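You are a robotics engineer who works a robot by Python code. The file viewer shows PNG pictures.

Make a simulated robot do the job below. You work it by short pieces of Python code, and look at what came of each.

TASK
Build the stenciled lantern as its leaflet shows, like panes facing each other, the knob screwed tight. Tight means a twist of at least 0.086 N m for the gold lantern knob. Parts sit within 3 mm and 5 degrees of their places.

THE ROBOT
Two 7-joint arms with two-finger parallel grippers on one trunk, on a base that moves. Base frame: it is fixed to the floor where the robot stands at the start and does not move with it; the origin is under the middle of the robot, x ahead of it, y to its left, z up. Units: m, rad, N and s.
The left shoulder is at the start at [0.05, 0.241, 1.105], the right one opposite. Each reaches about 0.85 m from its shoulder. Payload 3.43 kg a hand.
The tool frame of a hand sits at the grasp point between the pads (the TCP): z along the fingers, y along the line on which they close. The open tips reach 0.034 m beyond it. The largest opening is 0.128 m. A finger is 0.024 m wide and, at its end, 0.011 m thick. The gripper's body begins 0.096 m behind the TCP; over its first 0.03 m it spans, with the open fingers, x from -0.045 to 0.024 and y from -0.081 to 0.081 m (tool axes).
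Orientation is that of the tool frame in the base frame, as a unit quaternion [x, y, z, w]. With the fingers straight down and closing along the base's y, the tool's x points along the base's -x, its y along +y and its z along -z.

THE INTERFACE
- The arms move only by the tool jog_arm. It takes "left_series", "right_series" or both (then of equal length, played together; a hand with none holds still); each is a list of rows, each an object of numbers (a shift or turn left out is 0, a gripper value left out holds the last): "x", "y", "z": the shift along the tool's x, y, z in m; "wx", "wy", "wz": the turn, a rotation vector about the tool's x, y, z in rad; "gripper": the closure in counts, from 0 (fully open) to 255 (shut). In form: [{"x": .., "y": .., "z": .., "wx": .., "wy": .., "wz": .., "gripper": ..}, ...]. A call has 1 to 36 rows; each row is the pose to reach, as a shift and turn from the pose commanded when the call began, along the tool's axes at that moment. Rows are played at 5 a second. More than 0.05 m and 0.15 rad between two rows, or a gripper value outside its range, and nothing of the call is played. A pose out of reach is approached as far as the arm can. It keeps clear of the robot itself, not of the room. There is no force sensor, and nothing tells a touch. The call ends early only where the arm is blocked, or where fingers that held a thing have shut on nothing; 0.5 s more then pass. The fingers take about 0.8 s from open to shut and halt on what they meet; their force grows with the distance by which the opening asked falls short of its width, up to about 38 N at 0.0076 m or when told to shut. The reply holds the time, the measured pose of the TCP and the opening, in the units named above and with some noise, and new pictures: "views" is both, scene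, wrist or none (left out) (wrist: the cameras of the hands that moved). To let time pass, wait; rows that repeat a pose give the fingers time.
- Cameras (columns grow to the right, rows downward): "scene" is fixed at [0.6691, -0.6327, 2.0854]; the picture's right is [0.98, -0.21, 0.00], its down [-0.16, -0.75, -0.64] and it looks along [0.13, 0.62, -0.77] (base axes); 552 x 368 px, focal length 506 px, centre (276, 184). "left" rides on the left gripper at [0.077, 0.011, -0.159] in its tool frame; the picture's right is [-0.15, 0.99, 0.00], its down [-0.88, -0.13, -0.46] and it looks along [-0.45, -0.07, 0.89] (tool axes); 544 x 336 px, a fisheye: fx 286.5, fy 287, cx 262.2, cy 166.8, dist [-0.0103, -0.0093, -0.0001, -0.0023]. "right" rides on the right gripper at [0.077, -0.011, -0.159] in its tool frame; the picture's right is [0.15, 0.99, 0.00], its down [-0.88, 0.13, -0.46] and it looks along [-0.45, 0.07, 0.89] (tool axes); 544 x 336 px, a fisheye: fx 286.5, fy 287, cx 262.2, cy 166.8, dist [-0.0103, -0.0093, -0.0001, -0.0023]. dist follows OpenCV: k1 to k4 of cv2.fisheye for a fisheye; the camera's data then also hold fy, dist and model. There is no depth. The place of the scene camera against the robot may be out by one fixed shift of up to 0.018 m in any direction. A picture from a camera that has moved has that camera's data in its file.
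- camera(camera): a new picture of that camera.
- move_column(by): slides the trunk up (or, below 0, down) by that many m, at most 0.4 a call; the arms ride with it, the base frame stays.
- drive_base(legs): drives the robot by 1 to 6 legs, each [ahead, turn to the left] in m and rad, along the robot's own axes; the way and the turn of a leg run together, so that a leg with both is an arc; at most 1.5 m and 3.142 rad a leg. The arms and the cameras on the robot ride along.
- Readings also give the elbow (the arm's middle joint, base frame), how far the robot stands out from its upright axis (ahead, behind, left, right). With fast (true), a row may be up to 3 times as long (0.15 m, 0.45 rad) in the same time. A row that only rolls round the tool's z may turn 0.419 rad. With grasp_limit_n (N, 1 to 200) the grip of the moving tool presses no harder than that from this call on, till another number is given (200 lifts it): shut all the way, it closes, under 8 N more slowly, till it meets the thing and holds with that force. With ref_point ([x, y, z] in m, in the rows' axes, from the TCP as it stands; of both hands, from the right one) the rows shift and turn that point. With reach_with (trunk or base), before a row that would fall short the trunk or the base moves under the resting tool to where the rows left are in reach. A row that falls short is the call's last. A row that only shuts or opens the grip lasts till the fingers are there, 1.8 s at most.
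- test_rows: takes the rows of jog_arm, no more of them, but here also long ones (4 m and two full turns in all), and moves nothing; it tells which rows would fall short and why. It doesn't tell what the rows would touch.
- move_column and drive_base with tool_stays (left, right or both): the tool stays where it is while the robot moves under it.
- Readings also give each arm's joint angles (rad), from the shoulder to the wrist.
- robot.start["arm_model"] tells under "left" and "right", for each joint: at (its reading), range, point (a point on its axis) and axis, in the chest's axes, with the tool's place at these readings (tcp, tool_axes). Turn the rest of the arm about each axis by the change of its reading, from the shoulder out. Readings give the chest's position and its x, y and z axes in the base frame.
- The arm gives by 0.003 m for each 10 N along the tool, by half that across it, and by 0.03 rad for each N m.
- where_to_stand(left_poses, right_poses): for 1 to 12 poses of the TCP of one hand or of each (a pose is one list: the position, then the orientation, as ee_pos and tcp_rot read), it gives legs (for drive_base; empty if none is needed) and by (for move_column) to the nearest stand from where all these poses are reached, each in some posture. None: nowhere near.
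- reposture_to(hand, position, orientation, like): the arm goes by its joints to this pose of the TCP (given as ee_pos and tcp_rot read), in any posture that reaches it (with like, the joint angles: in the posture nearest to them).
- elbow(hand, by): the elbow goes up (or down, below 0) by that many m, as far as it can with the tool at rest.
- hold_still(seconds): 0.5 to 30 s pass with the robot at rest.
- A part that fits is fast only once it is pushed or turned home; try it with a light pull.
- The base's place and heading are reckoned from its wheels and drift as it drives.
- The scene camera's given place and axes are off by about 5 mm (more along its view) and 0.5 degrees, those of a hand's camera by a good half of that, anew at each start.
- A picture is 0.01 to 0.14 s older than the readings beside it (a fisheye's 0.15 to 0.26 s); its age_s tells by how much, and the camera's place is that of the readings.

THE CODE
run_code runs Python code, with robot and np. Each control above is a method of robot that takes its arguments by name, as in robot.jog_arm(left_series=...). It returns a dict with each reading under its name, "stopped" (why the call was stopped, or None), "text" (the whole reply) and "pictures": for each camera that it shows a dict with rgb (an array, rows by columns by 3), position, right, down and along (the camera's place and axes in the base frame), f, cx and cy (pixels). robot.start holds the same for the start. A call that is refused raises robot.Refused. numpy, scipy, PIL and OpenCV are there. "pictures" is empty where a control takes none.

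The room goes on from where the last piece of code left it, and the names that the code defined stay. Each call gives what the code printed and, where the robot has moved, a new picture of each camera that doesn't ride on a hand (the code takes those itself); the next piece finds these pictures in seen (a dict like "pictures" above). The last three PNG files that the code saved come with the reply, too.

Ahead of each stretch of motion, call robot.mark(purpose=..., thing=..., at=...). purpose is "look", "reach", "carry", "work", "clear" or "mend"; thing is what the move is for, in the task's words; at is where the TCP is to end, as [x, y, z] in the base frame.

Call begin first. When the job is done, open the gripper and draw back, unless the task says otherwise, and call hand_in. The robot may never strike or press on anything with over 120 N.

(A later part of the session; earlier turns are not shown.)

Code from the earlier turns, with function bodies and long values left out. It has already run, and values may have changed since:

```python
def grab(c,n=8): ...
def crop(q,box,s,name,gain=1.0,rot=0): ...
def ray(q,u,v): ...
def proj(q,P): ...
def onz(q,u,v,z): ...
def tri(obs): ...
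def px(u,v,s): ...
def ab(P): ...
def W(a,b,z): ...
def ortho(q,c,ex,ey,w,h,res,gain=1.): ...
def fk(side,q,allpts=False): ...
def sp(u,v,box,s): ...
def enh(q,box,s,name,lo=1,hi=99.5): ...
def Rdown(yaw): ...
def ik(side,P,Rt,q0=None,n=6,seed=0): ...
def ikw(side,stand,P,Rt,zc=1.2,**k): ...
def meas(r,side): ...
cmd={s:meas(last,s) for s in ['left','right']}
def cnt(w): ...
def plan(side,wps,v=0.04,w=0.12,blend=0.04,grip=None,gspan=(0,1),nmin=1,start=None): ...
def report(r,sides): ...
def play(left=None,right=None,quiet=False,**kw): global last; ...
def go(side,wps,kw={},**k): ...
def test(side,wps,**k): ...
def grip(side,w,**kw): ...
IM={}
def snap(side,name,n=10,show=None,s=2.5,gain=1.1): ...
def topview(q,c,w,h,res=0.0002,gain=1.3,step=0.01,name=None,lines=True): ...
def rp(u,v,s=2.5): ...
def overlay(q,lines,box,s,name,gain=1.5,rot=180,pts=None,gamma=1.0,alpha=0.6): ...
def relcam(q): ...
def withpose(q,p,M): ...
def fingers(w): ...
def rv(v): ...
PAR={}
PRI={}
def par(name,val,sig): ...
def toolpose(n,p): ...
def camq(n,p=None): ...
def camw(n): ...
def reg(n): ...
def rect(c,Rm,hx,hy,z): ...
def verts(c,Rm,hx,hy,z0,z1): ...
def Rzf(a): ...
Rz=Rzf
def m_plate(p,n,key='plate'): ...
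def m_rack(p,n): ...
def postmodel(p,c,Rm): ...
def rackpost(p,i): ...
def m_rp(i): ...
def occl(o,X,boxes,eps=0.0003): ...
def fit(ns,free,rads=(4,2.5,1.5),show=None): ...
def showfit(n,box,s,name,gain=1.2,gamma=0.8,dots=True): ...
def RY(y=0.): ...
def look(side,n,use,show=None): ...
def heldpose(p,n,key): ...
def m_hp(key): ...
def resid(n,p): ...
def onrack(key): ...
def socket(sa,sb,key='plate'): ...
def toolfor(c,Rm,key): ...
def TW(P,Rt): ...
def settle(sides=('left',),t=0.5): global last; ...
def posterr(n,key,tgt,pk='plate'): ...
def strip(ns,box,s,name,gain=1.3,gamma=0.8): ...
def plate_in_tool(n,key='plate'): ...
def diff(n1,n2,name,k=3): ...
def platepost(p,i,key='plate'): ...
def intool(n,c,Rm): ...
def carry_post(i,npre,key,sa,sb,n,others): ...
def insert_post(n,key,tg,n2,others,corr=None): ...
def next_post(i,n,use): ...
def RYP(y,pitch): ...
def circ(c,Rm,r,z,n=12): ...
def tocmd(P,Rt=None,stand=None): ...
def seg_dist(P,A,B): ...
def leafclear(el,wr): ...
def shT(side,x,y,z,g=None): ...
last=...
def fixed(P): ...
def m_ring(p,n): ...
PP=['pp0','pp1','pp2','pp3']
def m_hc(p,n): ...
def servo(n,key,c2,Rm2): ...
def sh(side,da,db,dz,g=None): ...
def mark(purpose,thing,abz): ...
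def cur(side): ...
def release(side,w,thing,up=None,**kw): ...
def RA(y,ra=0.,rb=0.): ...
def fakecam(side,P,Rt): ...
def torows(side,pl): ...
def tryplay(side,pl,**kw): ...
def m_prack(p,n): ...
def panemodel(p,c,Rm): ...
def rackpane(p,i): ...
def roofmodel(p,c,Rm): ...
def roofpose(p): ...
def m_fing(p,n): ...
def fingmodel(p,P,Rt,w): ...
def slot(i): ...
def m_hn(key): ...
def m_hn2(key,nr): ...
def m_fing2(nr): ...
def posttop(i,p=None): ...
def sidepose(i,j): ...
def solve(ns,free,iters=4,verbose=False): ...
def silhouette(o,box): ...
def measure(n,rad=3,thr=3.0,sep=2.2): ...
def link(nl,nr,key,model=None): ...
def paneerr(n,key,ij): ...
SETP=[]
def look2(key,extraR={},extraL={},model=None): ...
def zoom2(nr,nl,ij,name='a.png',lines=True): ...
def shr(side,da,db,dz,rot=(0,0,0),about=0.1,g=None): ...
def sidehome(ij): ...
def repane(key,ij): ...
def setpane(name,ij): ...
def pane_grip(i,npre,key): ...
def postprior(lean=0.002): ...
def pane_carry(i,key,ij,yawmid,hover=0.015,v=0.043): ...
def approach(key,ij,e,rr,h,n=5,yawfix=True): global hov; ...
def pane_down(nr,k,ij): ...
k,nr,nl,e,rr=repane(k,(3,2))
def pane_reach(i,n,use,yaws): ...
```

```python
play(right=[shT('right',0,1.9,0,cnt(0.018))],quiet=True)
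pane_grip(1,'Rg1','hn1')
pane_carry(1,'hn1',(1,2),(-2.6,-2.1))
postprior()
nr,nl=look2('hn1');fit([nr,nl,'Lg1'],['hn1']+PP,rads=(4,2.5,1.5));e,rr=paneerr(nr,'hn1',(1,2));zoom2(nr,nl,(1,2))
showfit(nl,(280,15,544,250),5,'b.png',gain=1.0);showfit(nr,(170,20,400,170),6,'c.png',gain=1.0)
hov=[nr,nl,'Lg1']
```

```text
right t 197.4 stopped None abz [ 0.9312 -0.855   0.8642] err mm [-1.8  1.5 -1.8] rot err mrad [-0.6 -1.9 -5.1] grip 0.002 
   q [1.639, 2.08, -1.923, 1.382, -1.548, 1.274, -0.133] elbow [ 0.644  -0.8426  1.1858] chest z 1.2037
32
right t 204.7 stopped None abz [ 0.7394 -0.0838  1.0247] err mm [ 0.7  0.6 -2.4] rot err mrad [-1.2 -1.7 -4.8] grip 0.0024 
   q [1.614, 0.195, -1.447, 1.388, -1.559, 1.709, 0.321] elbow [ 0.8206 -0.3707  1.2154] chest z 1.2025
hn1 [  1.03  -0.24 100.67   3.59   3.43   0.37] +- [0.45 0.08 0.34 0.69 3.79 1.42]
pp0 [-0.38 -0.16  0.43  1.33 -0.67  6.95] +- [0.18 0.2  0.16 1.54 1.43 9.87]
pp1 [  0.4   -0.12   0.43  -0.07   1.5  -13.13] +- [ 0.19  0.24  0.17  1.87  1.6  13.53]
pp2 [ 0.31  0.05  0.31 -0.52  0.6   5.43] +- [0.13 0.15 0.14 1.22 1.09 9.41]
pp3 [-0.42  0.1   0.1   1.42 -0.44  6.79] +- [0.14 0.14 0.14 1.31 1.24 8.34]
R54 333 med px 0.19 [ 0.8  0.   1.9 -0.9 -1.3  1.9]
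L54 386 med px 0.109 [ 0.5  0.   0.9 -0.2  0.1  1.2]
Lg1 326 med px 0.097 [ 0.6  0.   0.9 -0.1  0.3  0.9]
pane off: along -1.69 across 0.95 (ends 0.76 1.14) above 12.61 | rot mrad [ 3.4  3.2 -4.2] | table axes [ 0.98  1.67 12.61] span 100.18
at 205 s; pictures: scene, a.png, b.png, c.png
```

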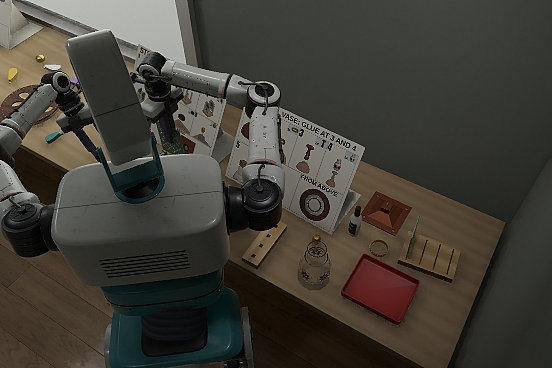

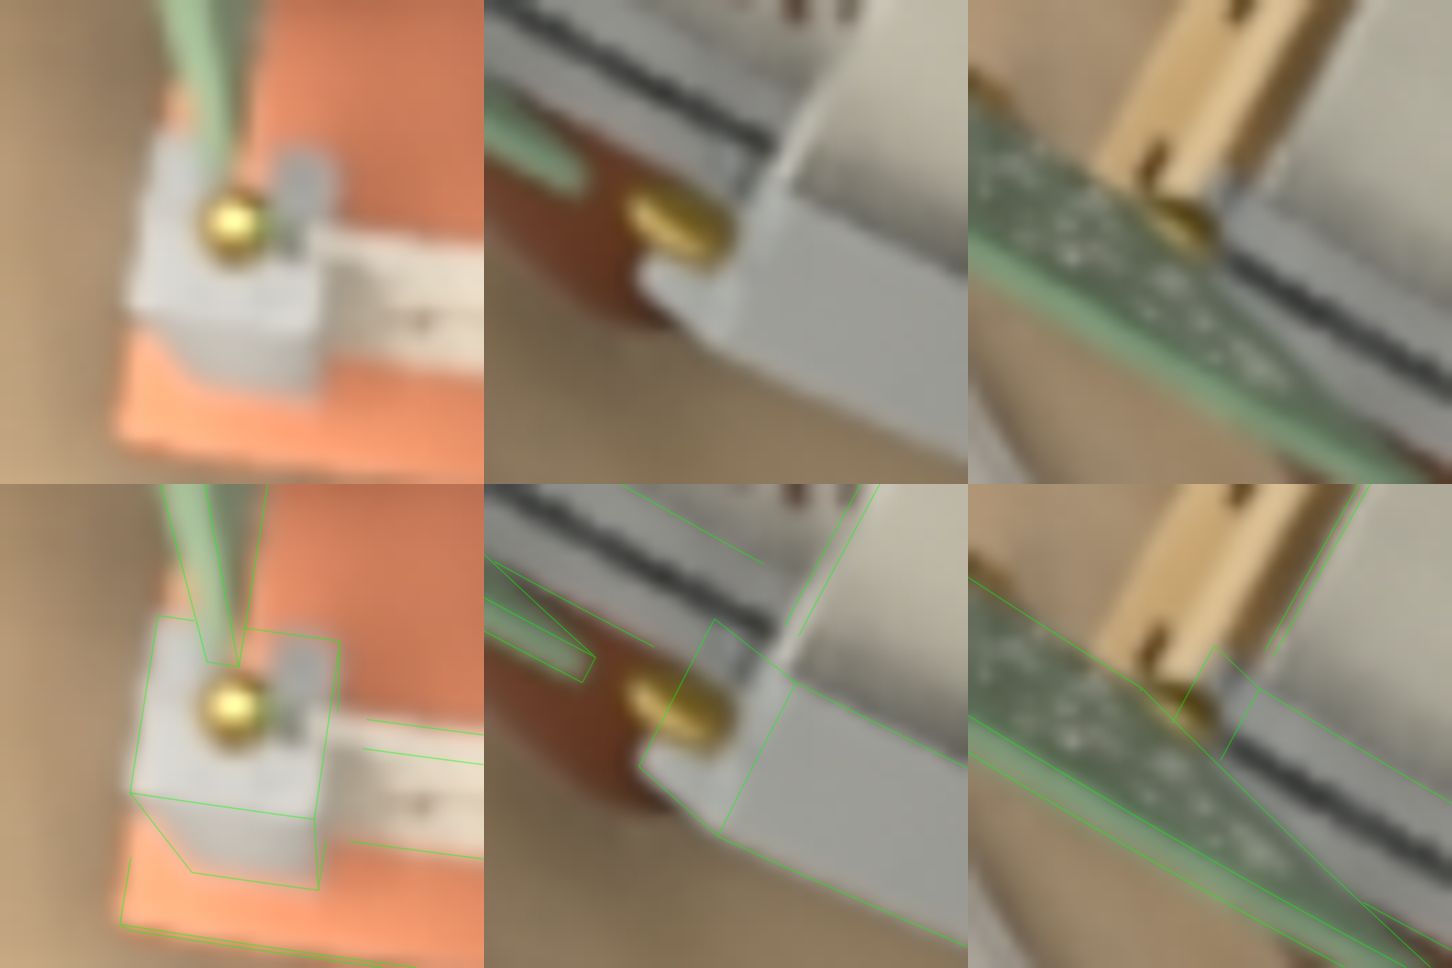

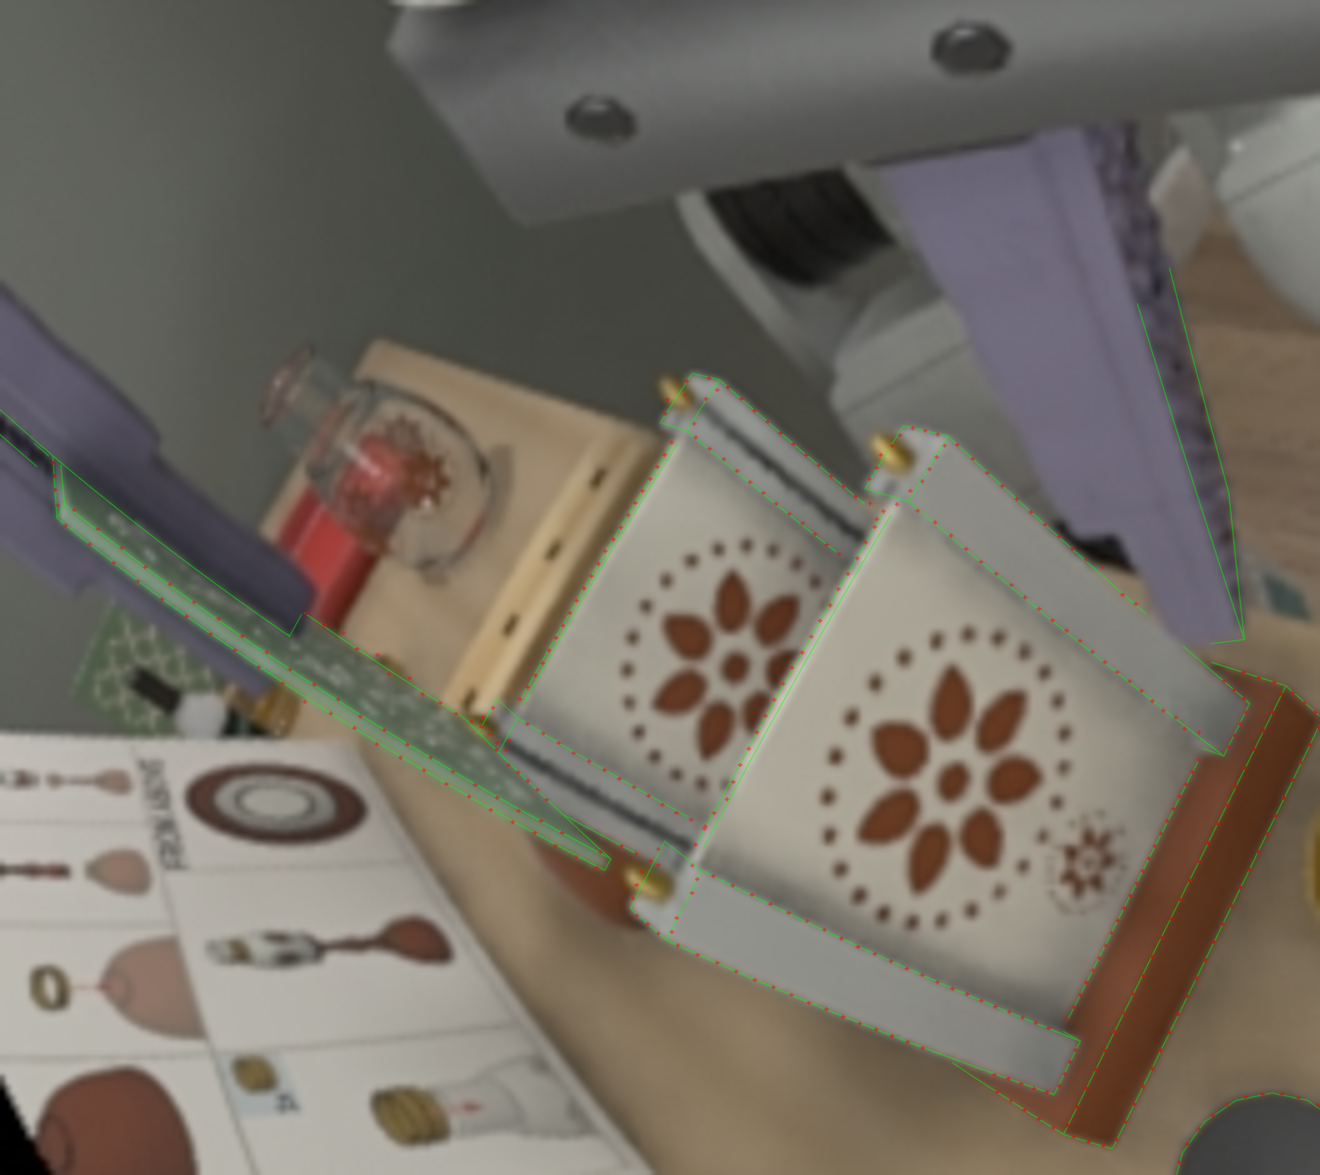

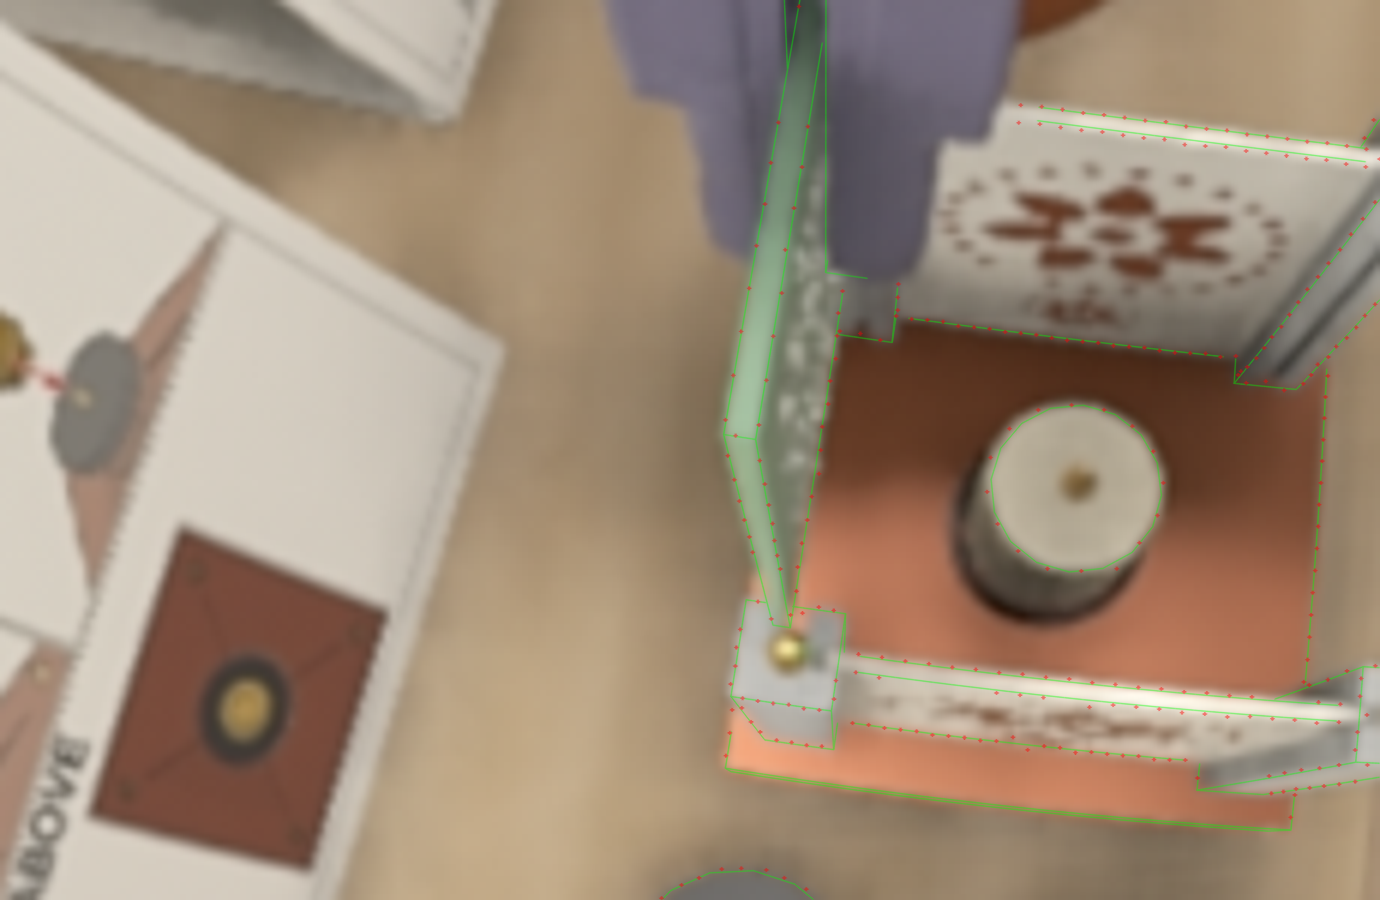

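```python
PRI['hn1'][1][4]=0.0025;PRI['hn1'][0][0]=0.0006
fit(hov,['hn1']+PP,rads=(2.5,1.5),show=['hn1']);e,rr=paneerr(nr,'hn1',(1,2))
nr,nl,e,rr=approach('hn1',(1,2),e,rr,2.8)
```

```text
hn1 [  0.76  -0.21 100.57   3.28   0.07   0.33] +- [0.3  0.08 0.34 0.67 2.17 1.42]
R54 332 med px 0.184 [ 0.8  0.   1.9 -0.9 -1.3  1.9]
L54 386 med px 0.109 [ 0.5  0.   0.9 -0.2  0.2  1.2]
Lg1 326 med px 0.098 [ 0.6  0.   0.9 -0.1  0.3  0.8]
pane off: along -1.41 across 0.98 (ends 0.79 1.17) above 12.69 | rot mrad [ 3.7 -0.2 -4.2] | table axes [ 1.01  1.39 12.69] span 100.18
right t 206.4 stopped None abz [ 0.7396 -0.0865  1.0158] err mm [ 1.8 -0.7 -1.4] rot err mrad [ 0.6 -1.  -7.1] grip 0.0024 
   q [1.602, 0.202, -1.454, 1.405, -1.566, 1.698, 0.328] elbow [ 0.822  -0.3719  1.216 ] chest z 1.2025
hn1 [  0.75  -0.18 100.74   3.15   1.01   0.22] +- [0.26 0.06 0.25 0.52 2.01 1.17]
R55 329 med px 0.197 [ 0.1  0.5  2.7 -2.2 -0.4  1.2]
L55 381 med px 0.1 [ 0.7  0.1  1.  -0.2  0.4  0.7]
R54 334 med px 0.19 [ 0.9 -0.   1.9 -0.8 -1.2  2. ]
L54 386 med px 0.104 [ 0.6  0.   0.9 -0.2  0.2  1. ]
Lg1 327 med px 0.097 [ 0.7  0.   0.9 -0.2  0.3  0.7]
pane off: along 0.58 across 0.06 (ends -0.09 0.22) above 4.70 | rot mrad [ 2.6  1.3 -3.4] | table axes [ 0.05 -0.58  4.7 ] span 100.19
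at 206 s; pictures: scene, a.png
```

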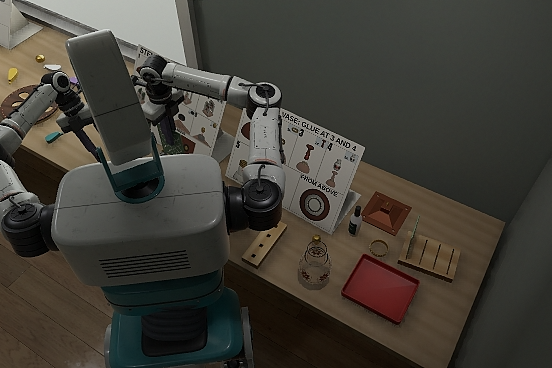

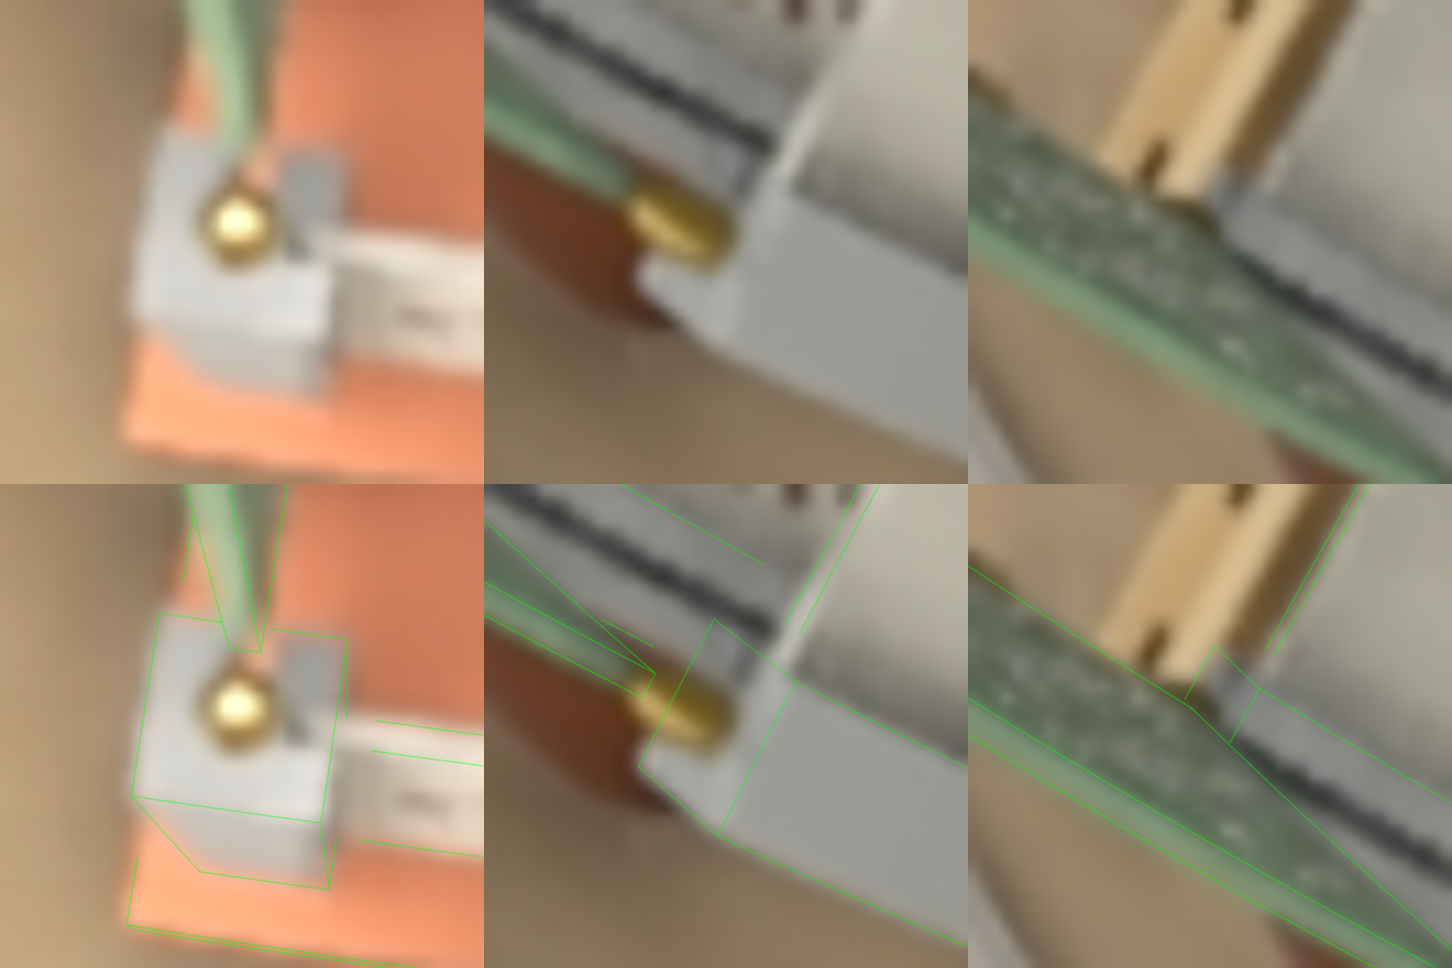

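```python
mark('work','green pane',cur('right')[0]-np.array([0,0,0.133]))
play(right=[shr('right',0,0.4,-z) for z in (0.5,1.5,3,4,5,6,7.5,9,10)],quiet=True);settle(['right'])
k,nr,nl,e,rr=repane('hn1',(1,2))
print(k,nr,nl,e,rr)
```

```text
right t 209.0 stopped None abz [ 0.7392 -0.0865  1.006 ] err mm [ 1.4 -1.  -1.2] rot err mrad [ 0.6 -1.  -7.1] grip 0.0024 
   q [1.587, 0.202, -1.464, 1.407, -1.58, 1.681, 0.33] elbow [ 0.8203 -0.3738  1.2069] chest z 1.2025
hn1_56 [  1.25  -0.28 101.07   3.61   6.09   2.14] +- [0.51 0.09 0.38 0.79 4.25 1.84]
pp1 [ 0.27 -0.04  0.4  -0.57  4.9  -5.28] +- [ 0.24  0.26  0.19  3.78  2.86 14.42]
pp2 [ 0.33 -0.04  0.35 -0.36  1.67  4.2 ] +- [ 0.16  0.17  0.16  1.6   1.53 10.07]
R56 342 med px 0.175 [ 0.5  0.8  1.8 -1.8 -1.1  0.8]
L56 378 med px 0.106 [ 0.6 -0.1  1.   0.1  0.4  1.3]
pane off: along -0.43 across -0.41 (ends -0.74 -0.09) above -6.21 | rot mrad [ 2.8  6.4 -7.1] | table axes [-0.41  0.44 -6.21] span 99.91
hn1_56 R56 L56 [-0.4063  0.4399 -6.2087] [ 0.0028  0.0064 -0.0071]
at 209 s; pictures: scene, a.png
```

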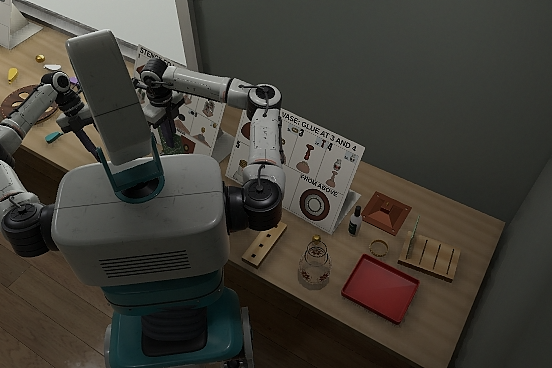

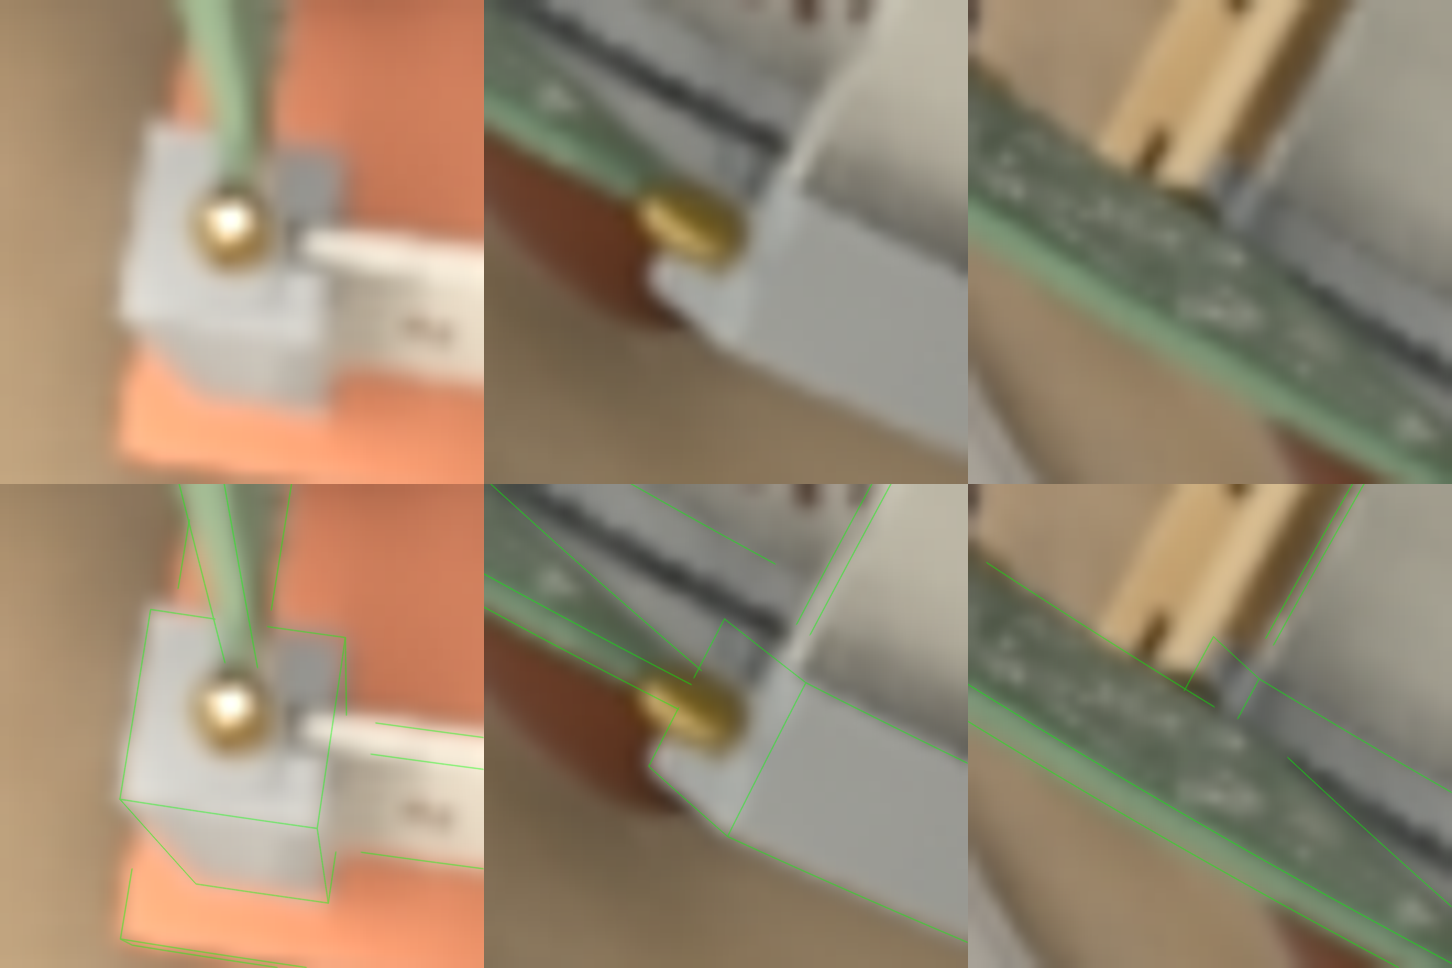

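```python
r=pane_down(nr,k,(1,2))
print(r)
```

```text
right t 212.5 stopped None abz [ 0.7383 -0.0857  0.8829] err mm [ 0.5 -0.5  0.9] rot err mrad [4.8 2.  0.1] grip 0.0024 
   q [1.395, 0.197, -1.588, 1.368, -1.73, 1.487, 0.297] elbow [ 0.8163 -0.374   1.149 ] chest z 1.2025
None
at 212 s; pictures: scene
```

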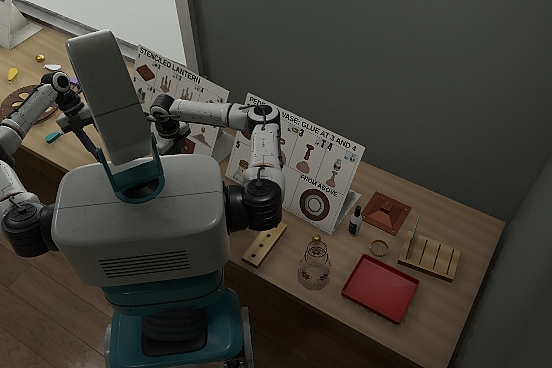

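```python
import inspect
settle(['right'])
k,nr,nl,e,rr=repane('hn1',(1,2))
```

```text
right t 213.0 stopped None abz [ 0.7383 -0.0857  0.8829] err mm [ 0.6 -0.4  0.9] rot err mrad [4.  3.8 0.1] grip 0.0024 
   q [1.395, 0.197, -1.588, 1.367, -1.73, 1.487, 0.295] elbow [ 0.8163 -0.374   1.149 ] chest z 1.2025
hn1_57 [ 0.76 -0.26 99.34  3.07 12.91  0.36] +- [ 2.    0.14  1.45  1.41 27.01  2.7 ]
pp1 [-0.    0.02  0.38 -0.48  0.04  0.25] +- [ 0.3   0.29  0.19  3.57  4.   14.97]
pp2 [ 0.11 -0.12  0.44 -0.21 -0.91 -7.77] +- [0.14 0.12 0.15 1.02 1.33 5.9 ]
R57 370 med px 0.144 [ 1.4 -0.1  1.1 -1.5 -1.4 -0.3]
L57 296 med px 0.102 [ 0.8 -0.6  0.8  1.7  0.5  1.8]
pane off: along 0.26 across -0.10 (ends 0.23 -0.43) above -128.31 | rot mrad [-3.7 11.1  7.3] | table axes [  -0.11   -0.25 -128.31] span 99.78
at 213 s; pictures: scene, a.png
```

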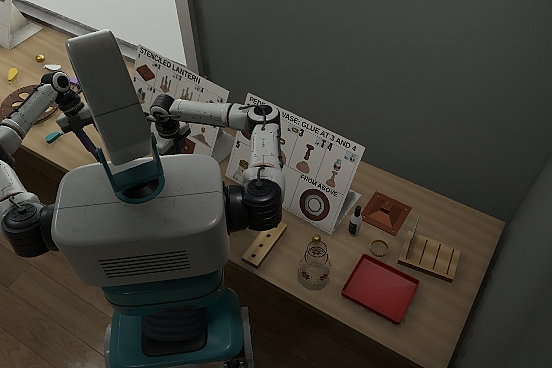

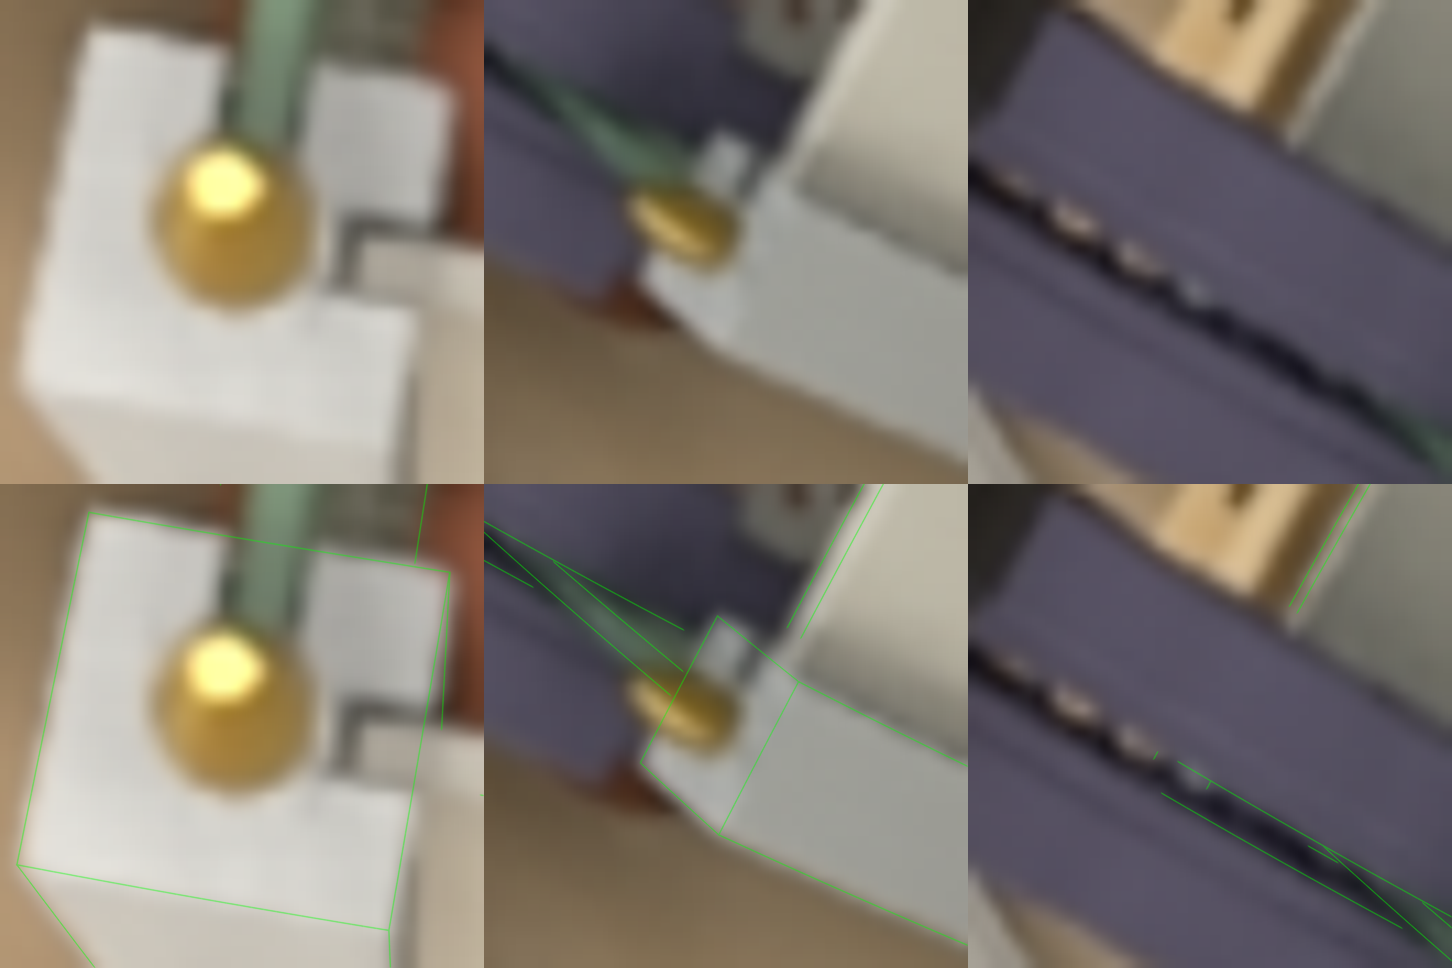

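```python
setpane('sn2',(1,2))
release('right',0.024,'green pane')
pane_reach(0,'Rg0',['fing','prack','roof','rn0'],(-2.1,-2.6))
```

```text
30
right t 221.0 stopped None abz [ 0.9241 -0.815   0.8653] err mm [-2.7  0.4 -0.7] rot err mrad [-3.2 -3.2 -0.7] grip 0.0243 
   q [1.569, 2.089, -1.885, 1.541, -1.562, 1.253, 0.009] elbow [ 0.6399 -0.8438  1.1966] chest z 1.2
rn0 [  0.17   0.08 -46.76   0.06  -2.28] +- [0.47 0.17 1.67 1.   1.34]
Rg0 256 med px 0.123 [ 0.8 -0.   0.2 -0.7 -0.4 -0.6]
bottom in tool [ 1.18  0.1  91.72] rot [ 4.1 -3.1 -0.8]
at 221 s; pictures: scene, a.png
```

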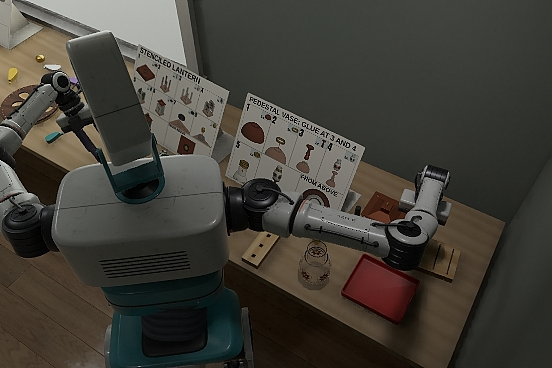

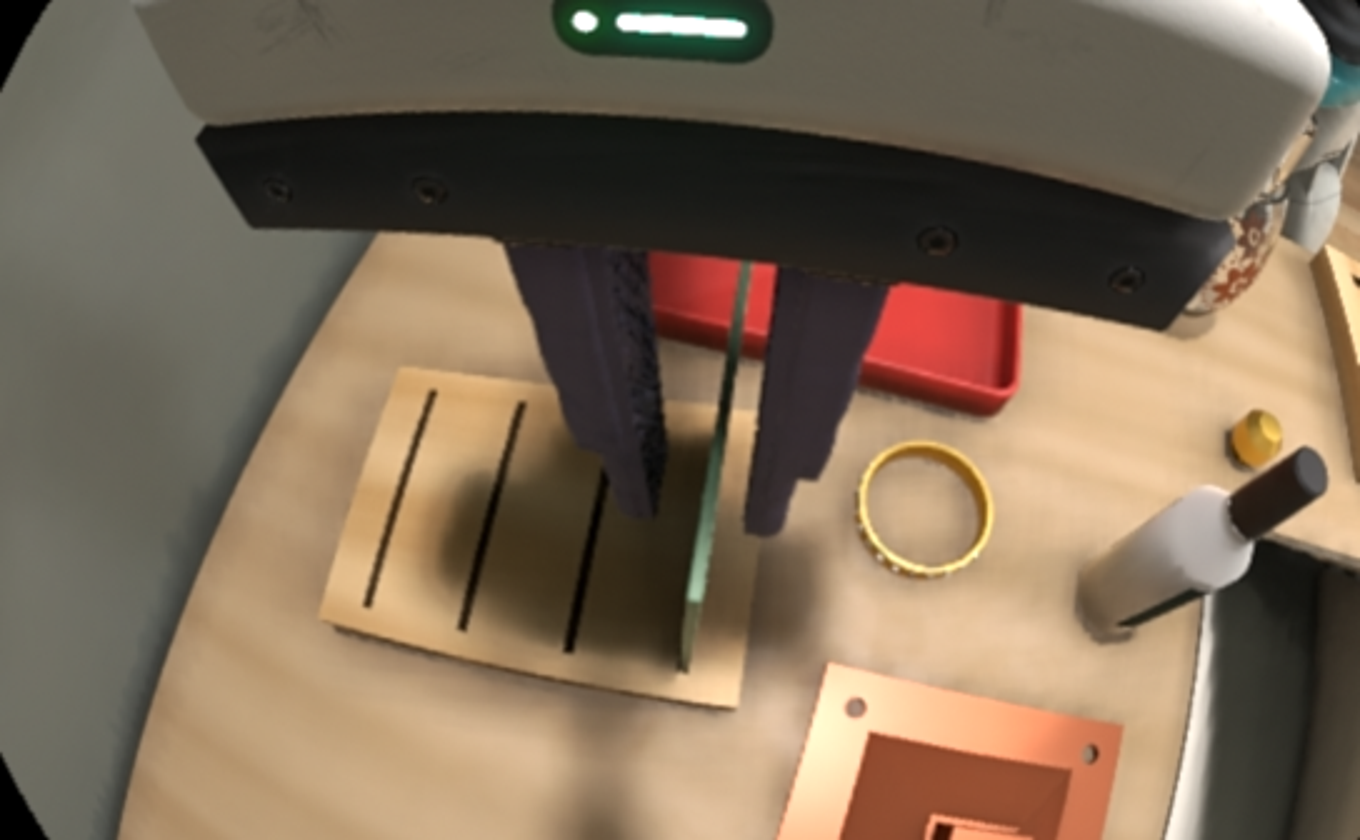

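```python
pane_grip(0,'Rg0','hn0')
pane_carry(0,'hn0',(0,3),(-2.6,-2.1))
PRI['hn0'][1][4]=0.0025
postprior(); nr,nl=look2('hn0'); fit([nr,nl],['hn0']+PP,rads=(5,3,1.5),show=['hn0','pp0','pp3'])
hov=[nr,nl]; e,rr=paneerr(nr,'hn0',(0,3)); zoom2(nr,nl,(0,3))
```

```text
right t 222.6 stopped None abz [ 0.9241 -0.8151  0.8654] err mm [-2.7  0.3 -0.6] rot err mrad [-3.2 -3.2 -0.7] grip 0.002 
   q [1.569, 2.089, -1.885, 1.541, -1.564, 1.253, 0.009] elbow [ 0.6399 -0.8438  1.1966] chest z 1.2
31
right t 229.9 stopped None abz [ 0.6381 -0.0874  1.0261] err mm [-0.2  0.8 -1.6] rot err mrad [ 3.6 -1.3 -0.6] grip 0.0021 
   q [1.618, 0.073, -1.435, 1.55, -1.534, 1.71, 0.609] elbow [ 0.7963 -0.3405  1.2192] chest z 1.202
hn0 [  0.66  -0.29 100.31   4.1   -3.98  -1.65] +- [0.26 0.08 0.45 0.77 2.13 1.37]
pp0 [-0.25  0.    0.45  0.08 -1.18  6.68] +- [ 0.21  0.27  0.18  1.89  1.78 14.2 ]
pp3 [-0.4   0.07  0.27  0.17 -0.07 14.82] +- [ 0.16  0.16  0.16  1.34  1.38 10.3 ]
R58 335 med px 0.184 [ 1.2 -1.   0.5 -1.6  0.2 -0.4]
L58 371 med px 0.105 [ 0.4 -0.2  1.   1.  -0.5  1.5]
pane off: along 0.31 across 0.57 (ends 0.44 0.69) above 13.44 | rot mrad [ 1.3  0.9 -2.8] | table axes [ 0.56 -0.33 13.44] span 100.02
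at 230 s; pictures: scene, a.png
```

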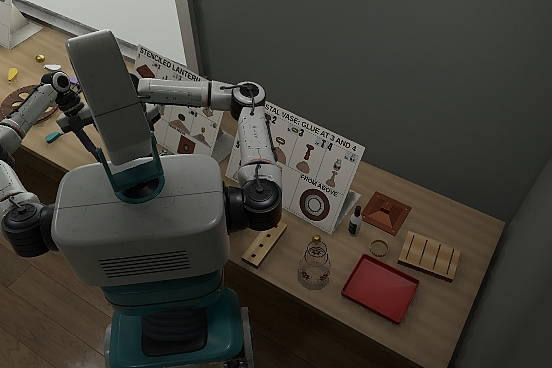

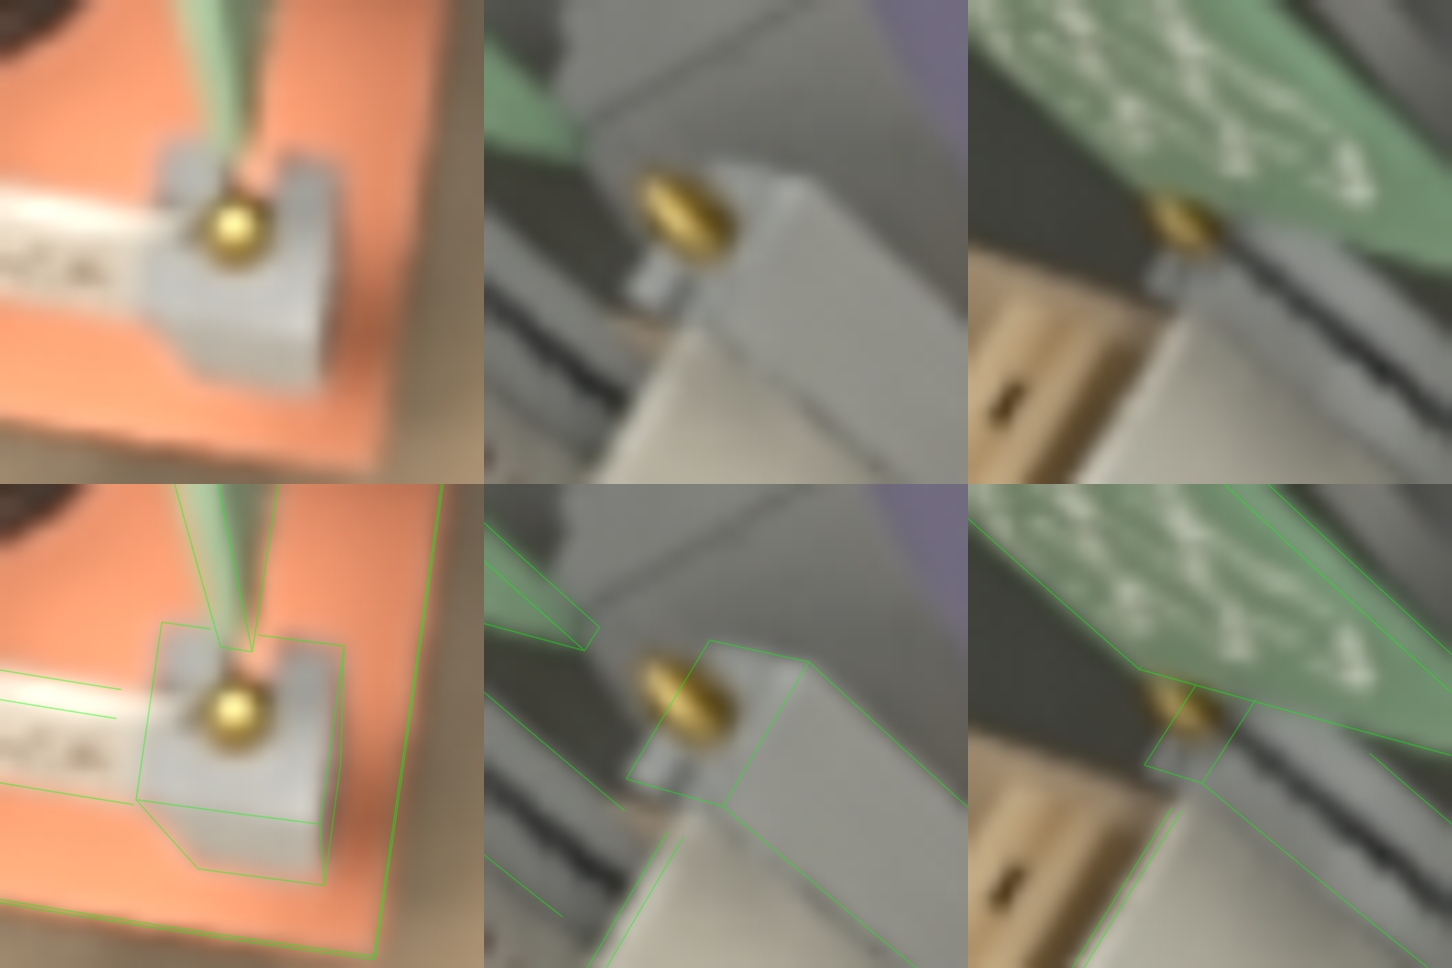

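```python
nr,nl,e,rr=approach('hn0',(0,3),e,rr,2.8)
```

```text
right t 231.6 stopped None abz [ 0.6386 -0.0869  1.0171] err mm [0.9 1.  0.1] rot err mrad [ 3.6 -1.3 -0.6] grip 0.0021 
   q [1.6, 0.073, -1.449, 1.555, -1.55, 1.695, 0.609] elbow [ 0.7963 -0.3401  1.216 ] chest z 1.202
hn0 [  0.58  -0.28 100.42   4.03  -4.    -1.38] +- [0.22 0.06 0.35 0.6  1.99 1.14]
R59 358 med px 0.177 [ 0.5 -0.9 -0.3 -1.3  0.1 -0.6]
L59 364 med px 0.109 [ 0.4 -0.1  1.   0.7 -0.6  1.2]
R58 337 med px 0.187 [ 1.1 -1.1  0.5 -1.5 -0.  -0.5]
L58 371 med px 0.104 [ 0.4 -0.2  1.   1.  -0.5  1.4]
pane off: along 0.02 across 0.37 (ends 0.24 0.49) above 3.20 | rot mrad [ 1.6  1.1 -2.8] | table axes [ 0.36 -0.03  3.2 ] span 99.97
at 232 s; pictures: scene, a.png
```

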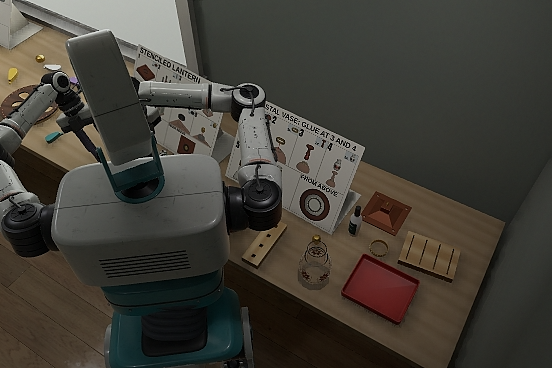

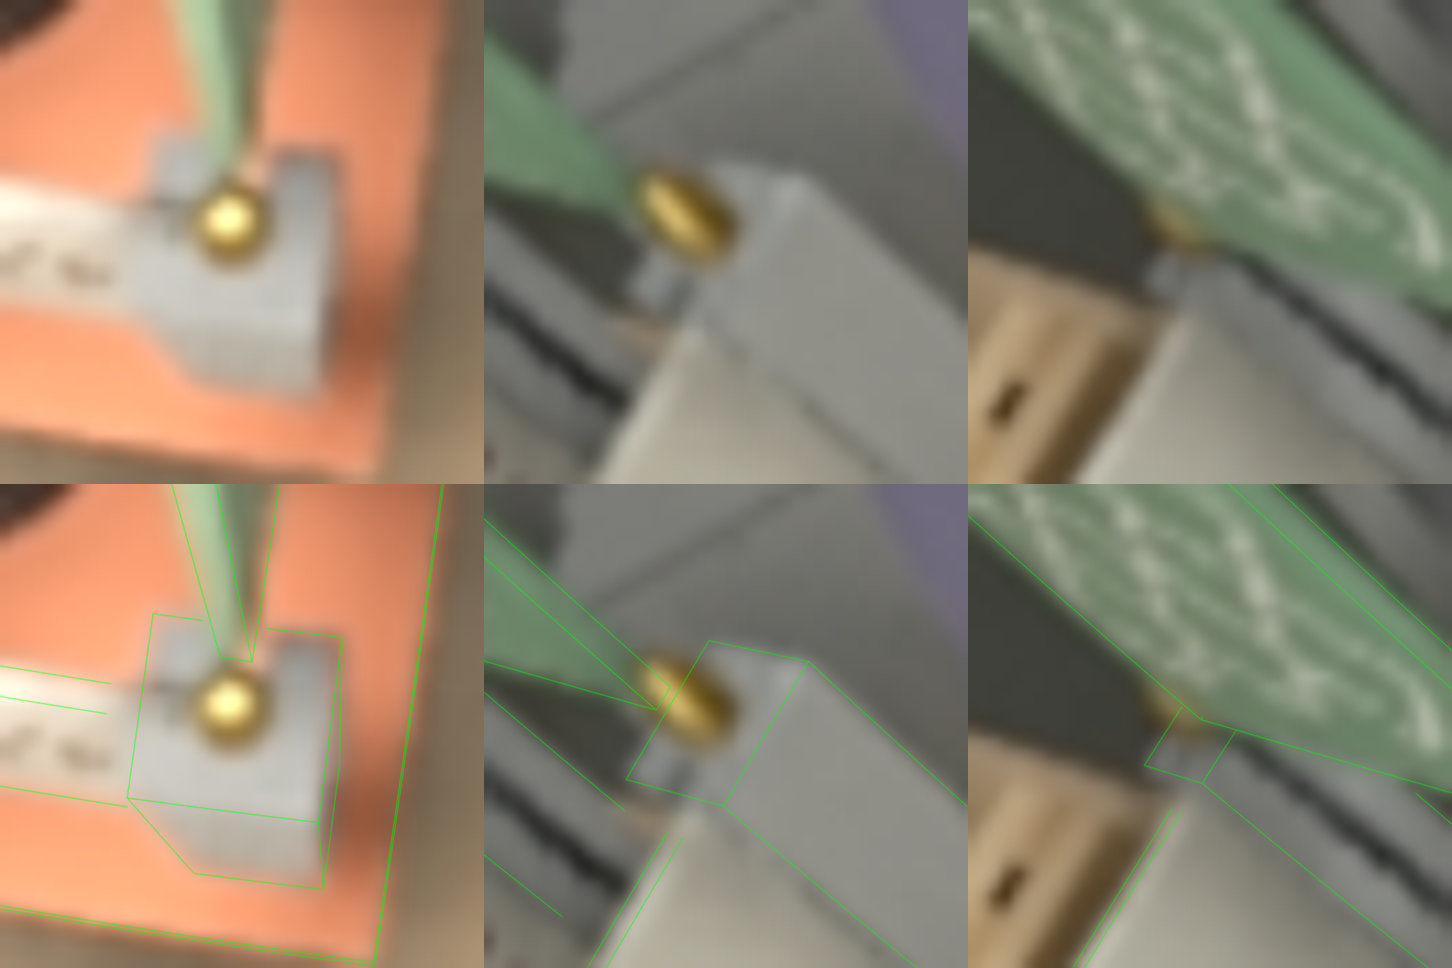

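```python
mark('work','green pane',cur('right')[0]-np.array([0,0,0.132]))
play(right=[shr('right',-0.6,0.0,-z) for z in (0.5,1.5,2.5,3.5,4.5,5.5,7,8.5)],quiet=True);settle(['right'])
k,nr,nl,e,rr=repane('hn0',(0,3))
```

```text
right t 234.1 stopped None abz [ 0.638  -0.0877  1.0061] err mm [ 0.9  0.2 -2.4] rot err mrad [ 3.6 -1.3 -0.6] grip 0.0021 
   q [1.587, 0.075, -1.461, 1.56, -1.562, 1.681, 0.613] elbow [ 0.8003 -0.3415  1.209 ] chest z 1.202
hn0_60 [  0.54  -0.22 100.94   3.8   -3.18  -0.83] +- [0.41 0.09 0.58 0.85 4.38 1.71]
pp0 [-0.15  0.03  0.42 -0.02 -2.82  4.74] +- [ 0.24  0.27  0.19  3.58  3.   14.4 ]
pp3 [-0.42  0.08  0.23  0.9  -0.29 10.06] +- [0.18 0.16 0.16 1.64 1.68 9.98]
R60 364 med px 0.171 [ 0.6 -0.4  1.5 -1.4  0.4 -0.5]
L60 366 med px 0.105 [ 0.5 -0.1  1.1  1.  -0.3  1.3]
pane off: along -0.00 across -0.14 (ends -0.27 -0.01) above -6.47 | rot mrad [ 1.4  2.  -2.8] | table axes [-0.14  0.01 -6.47] span 99.9
at 234 s; pictures: scene, a.png
```

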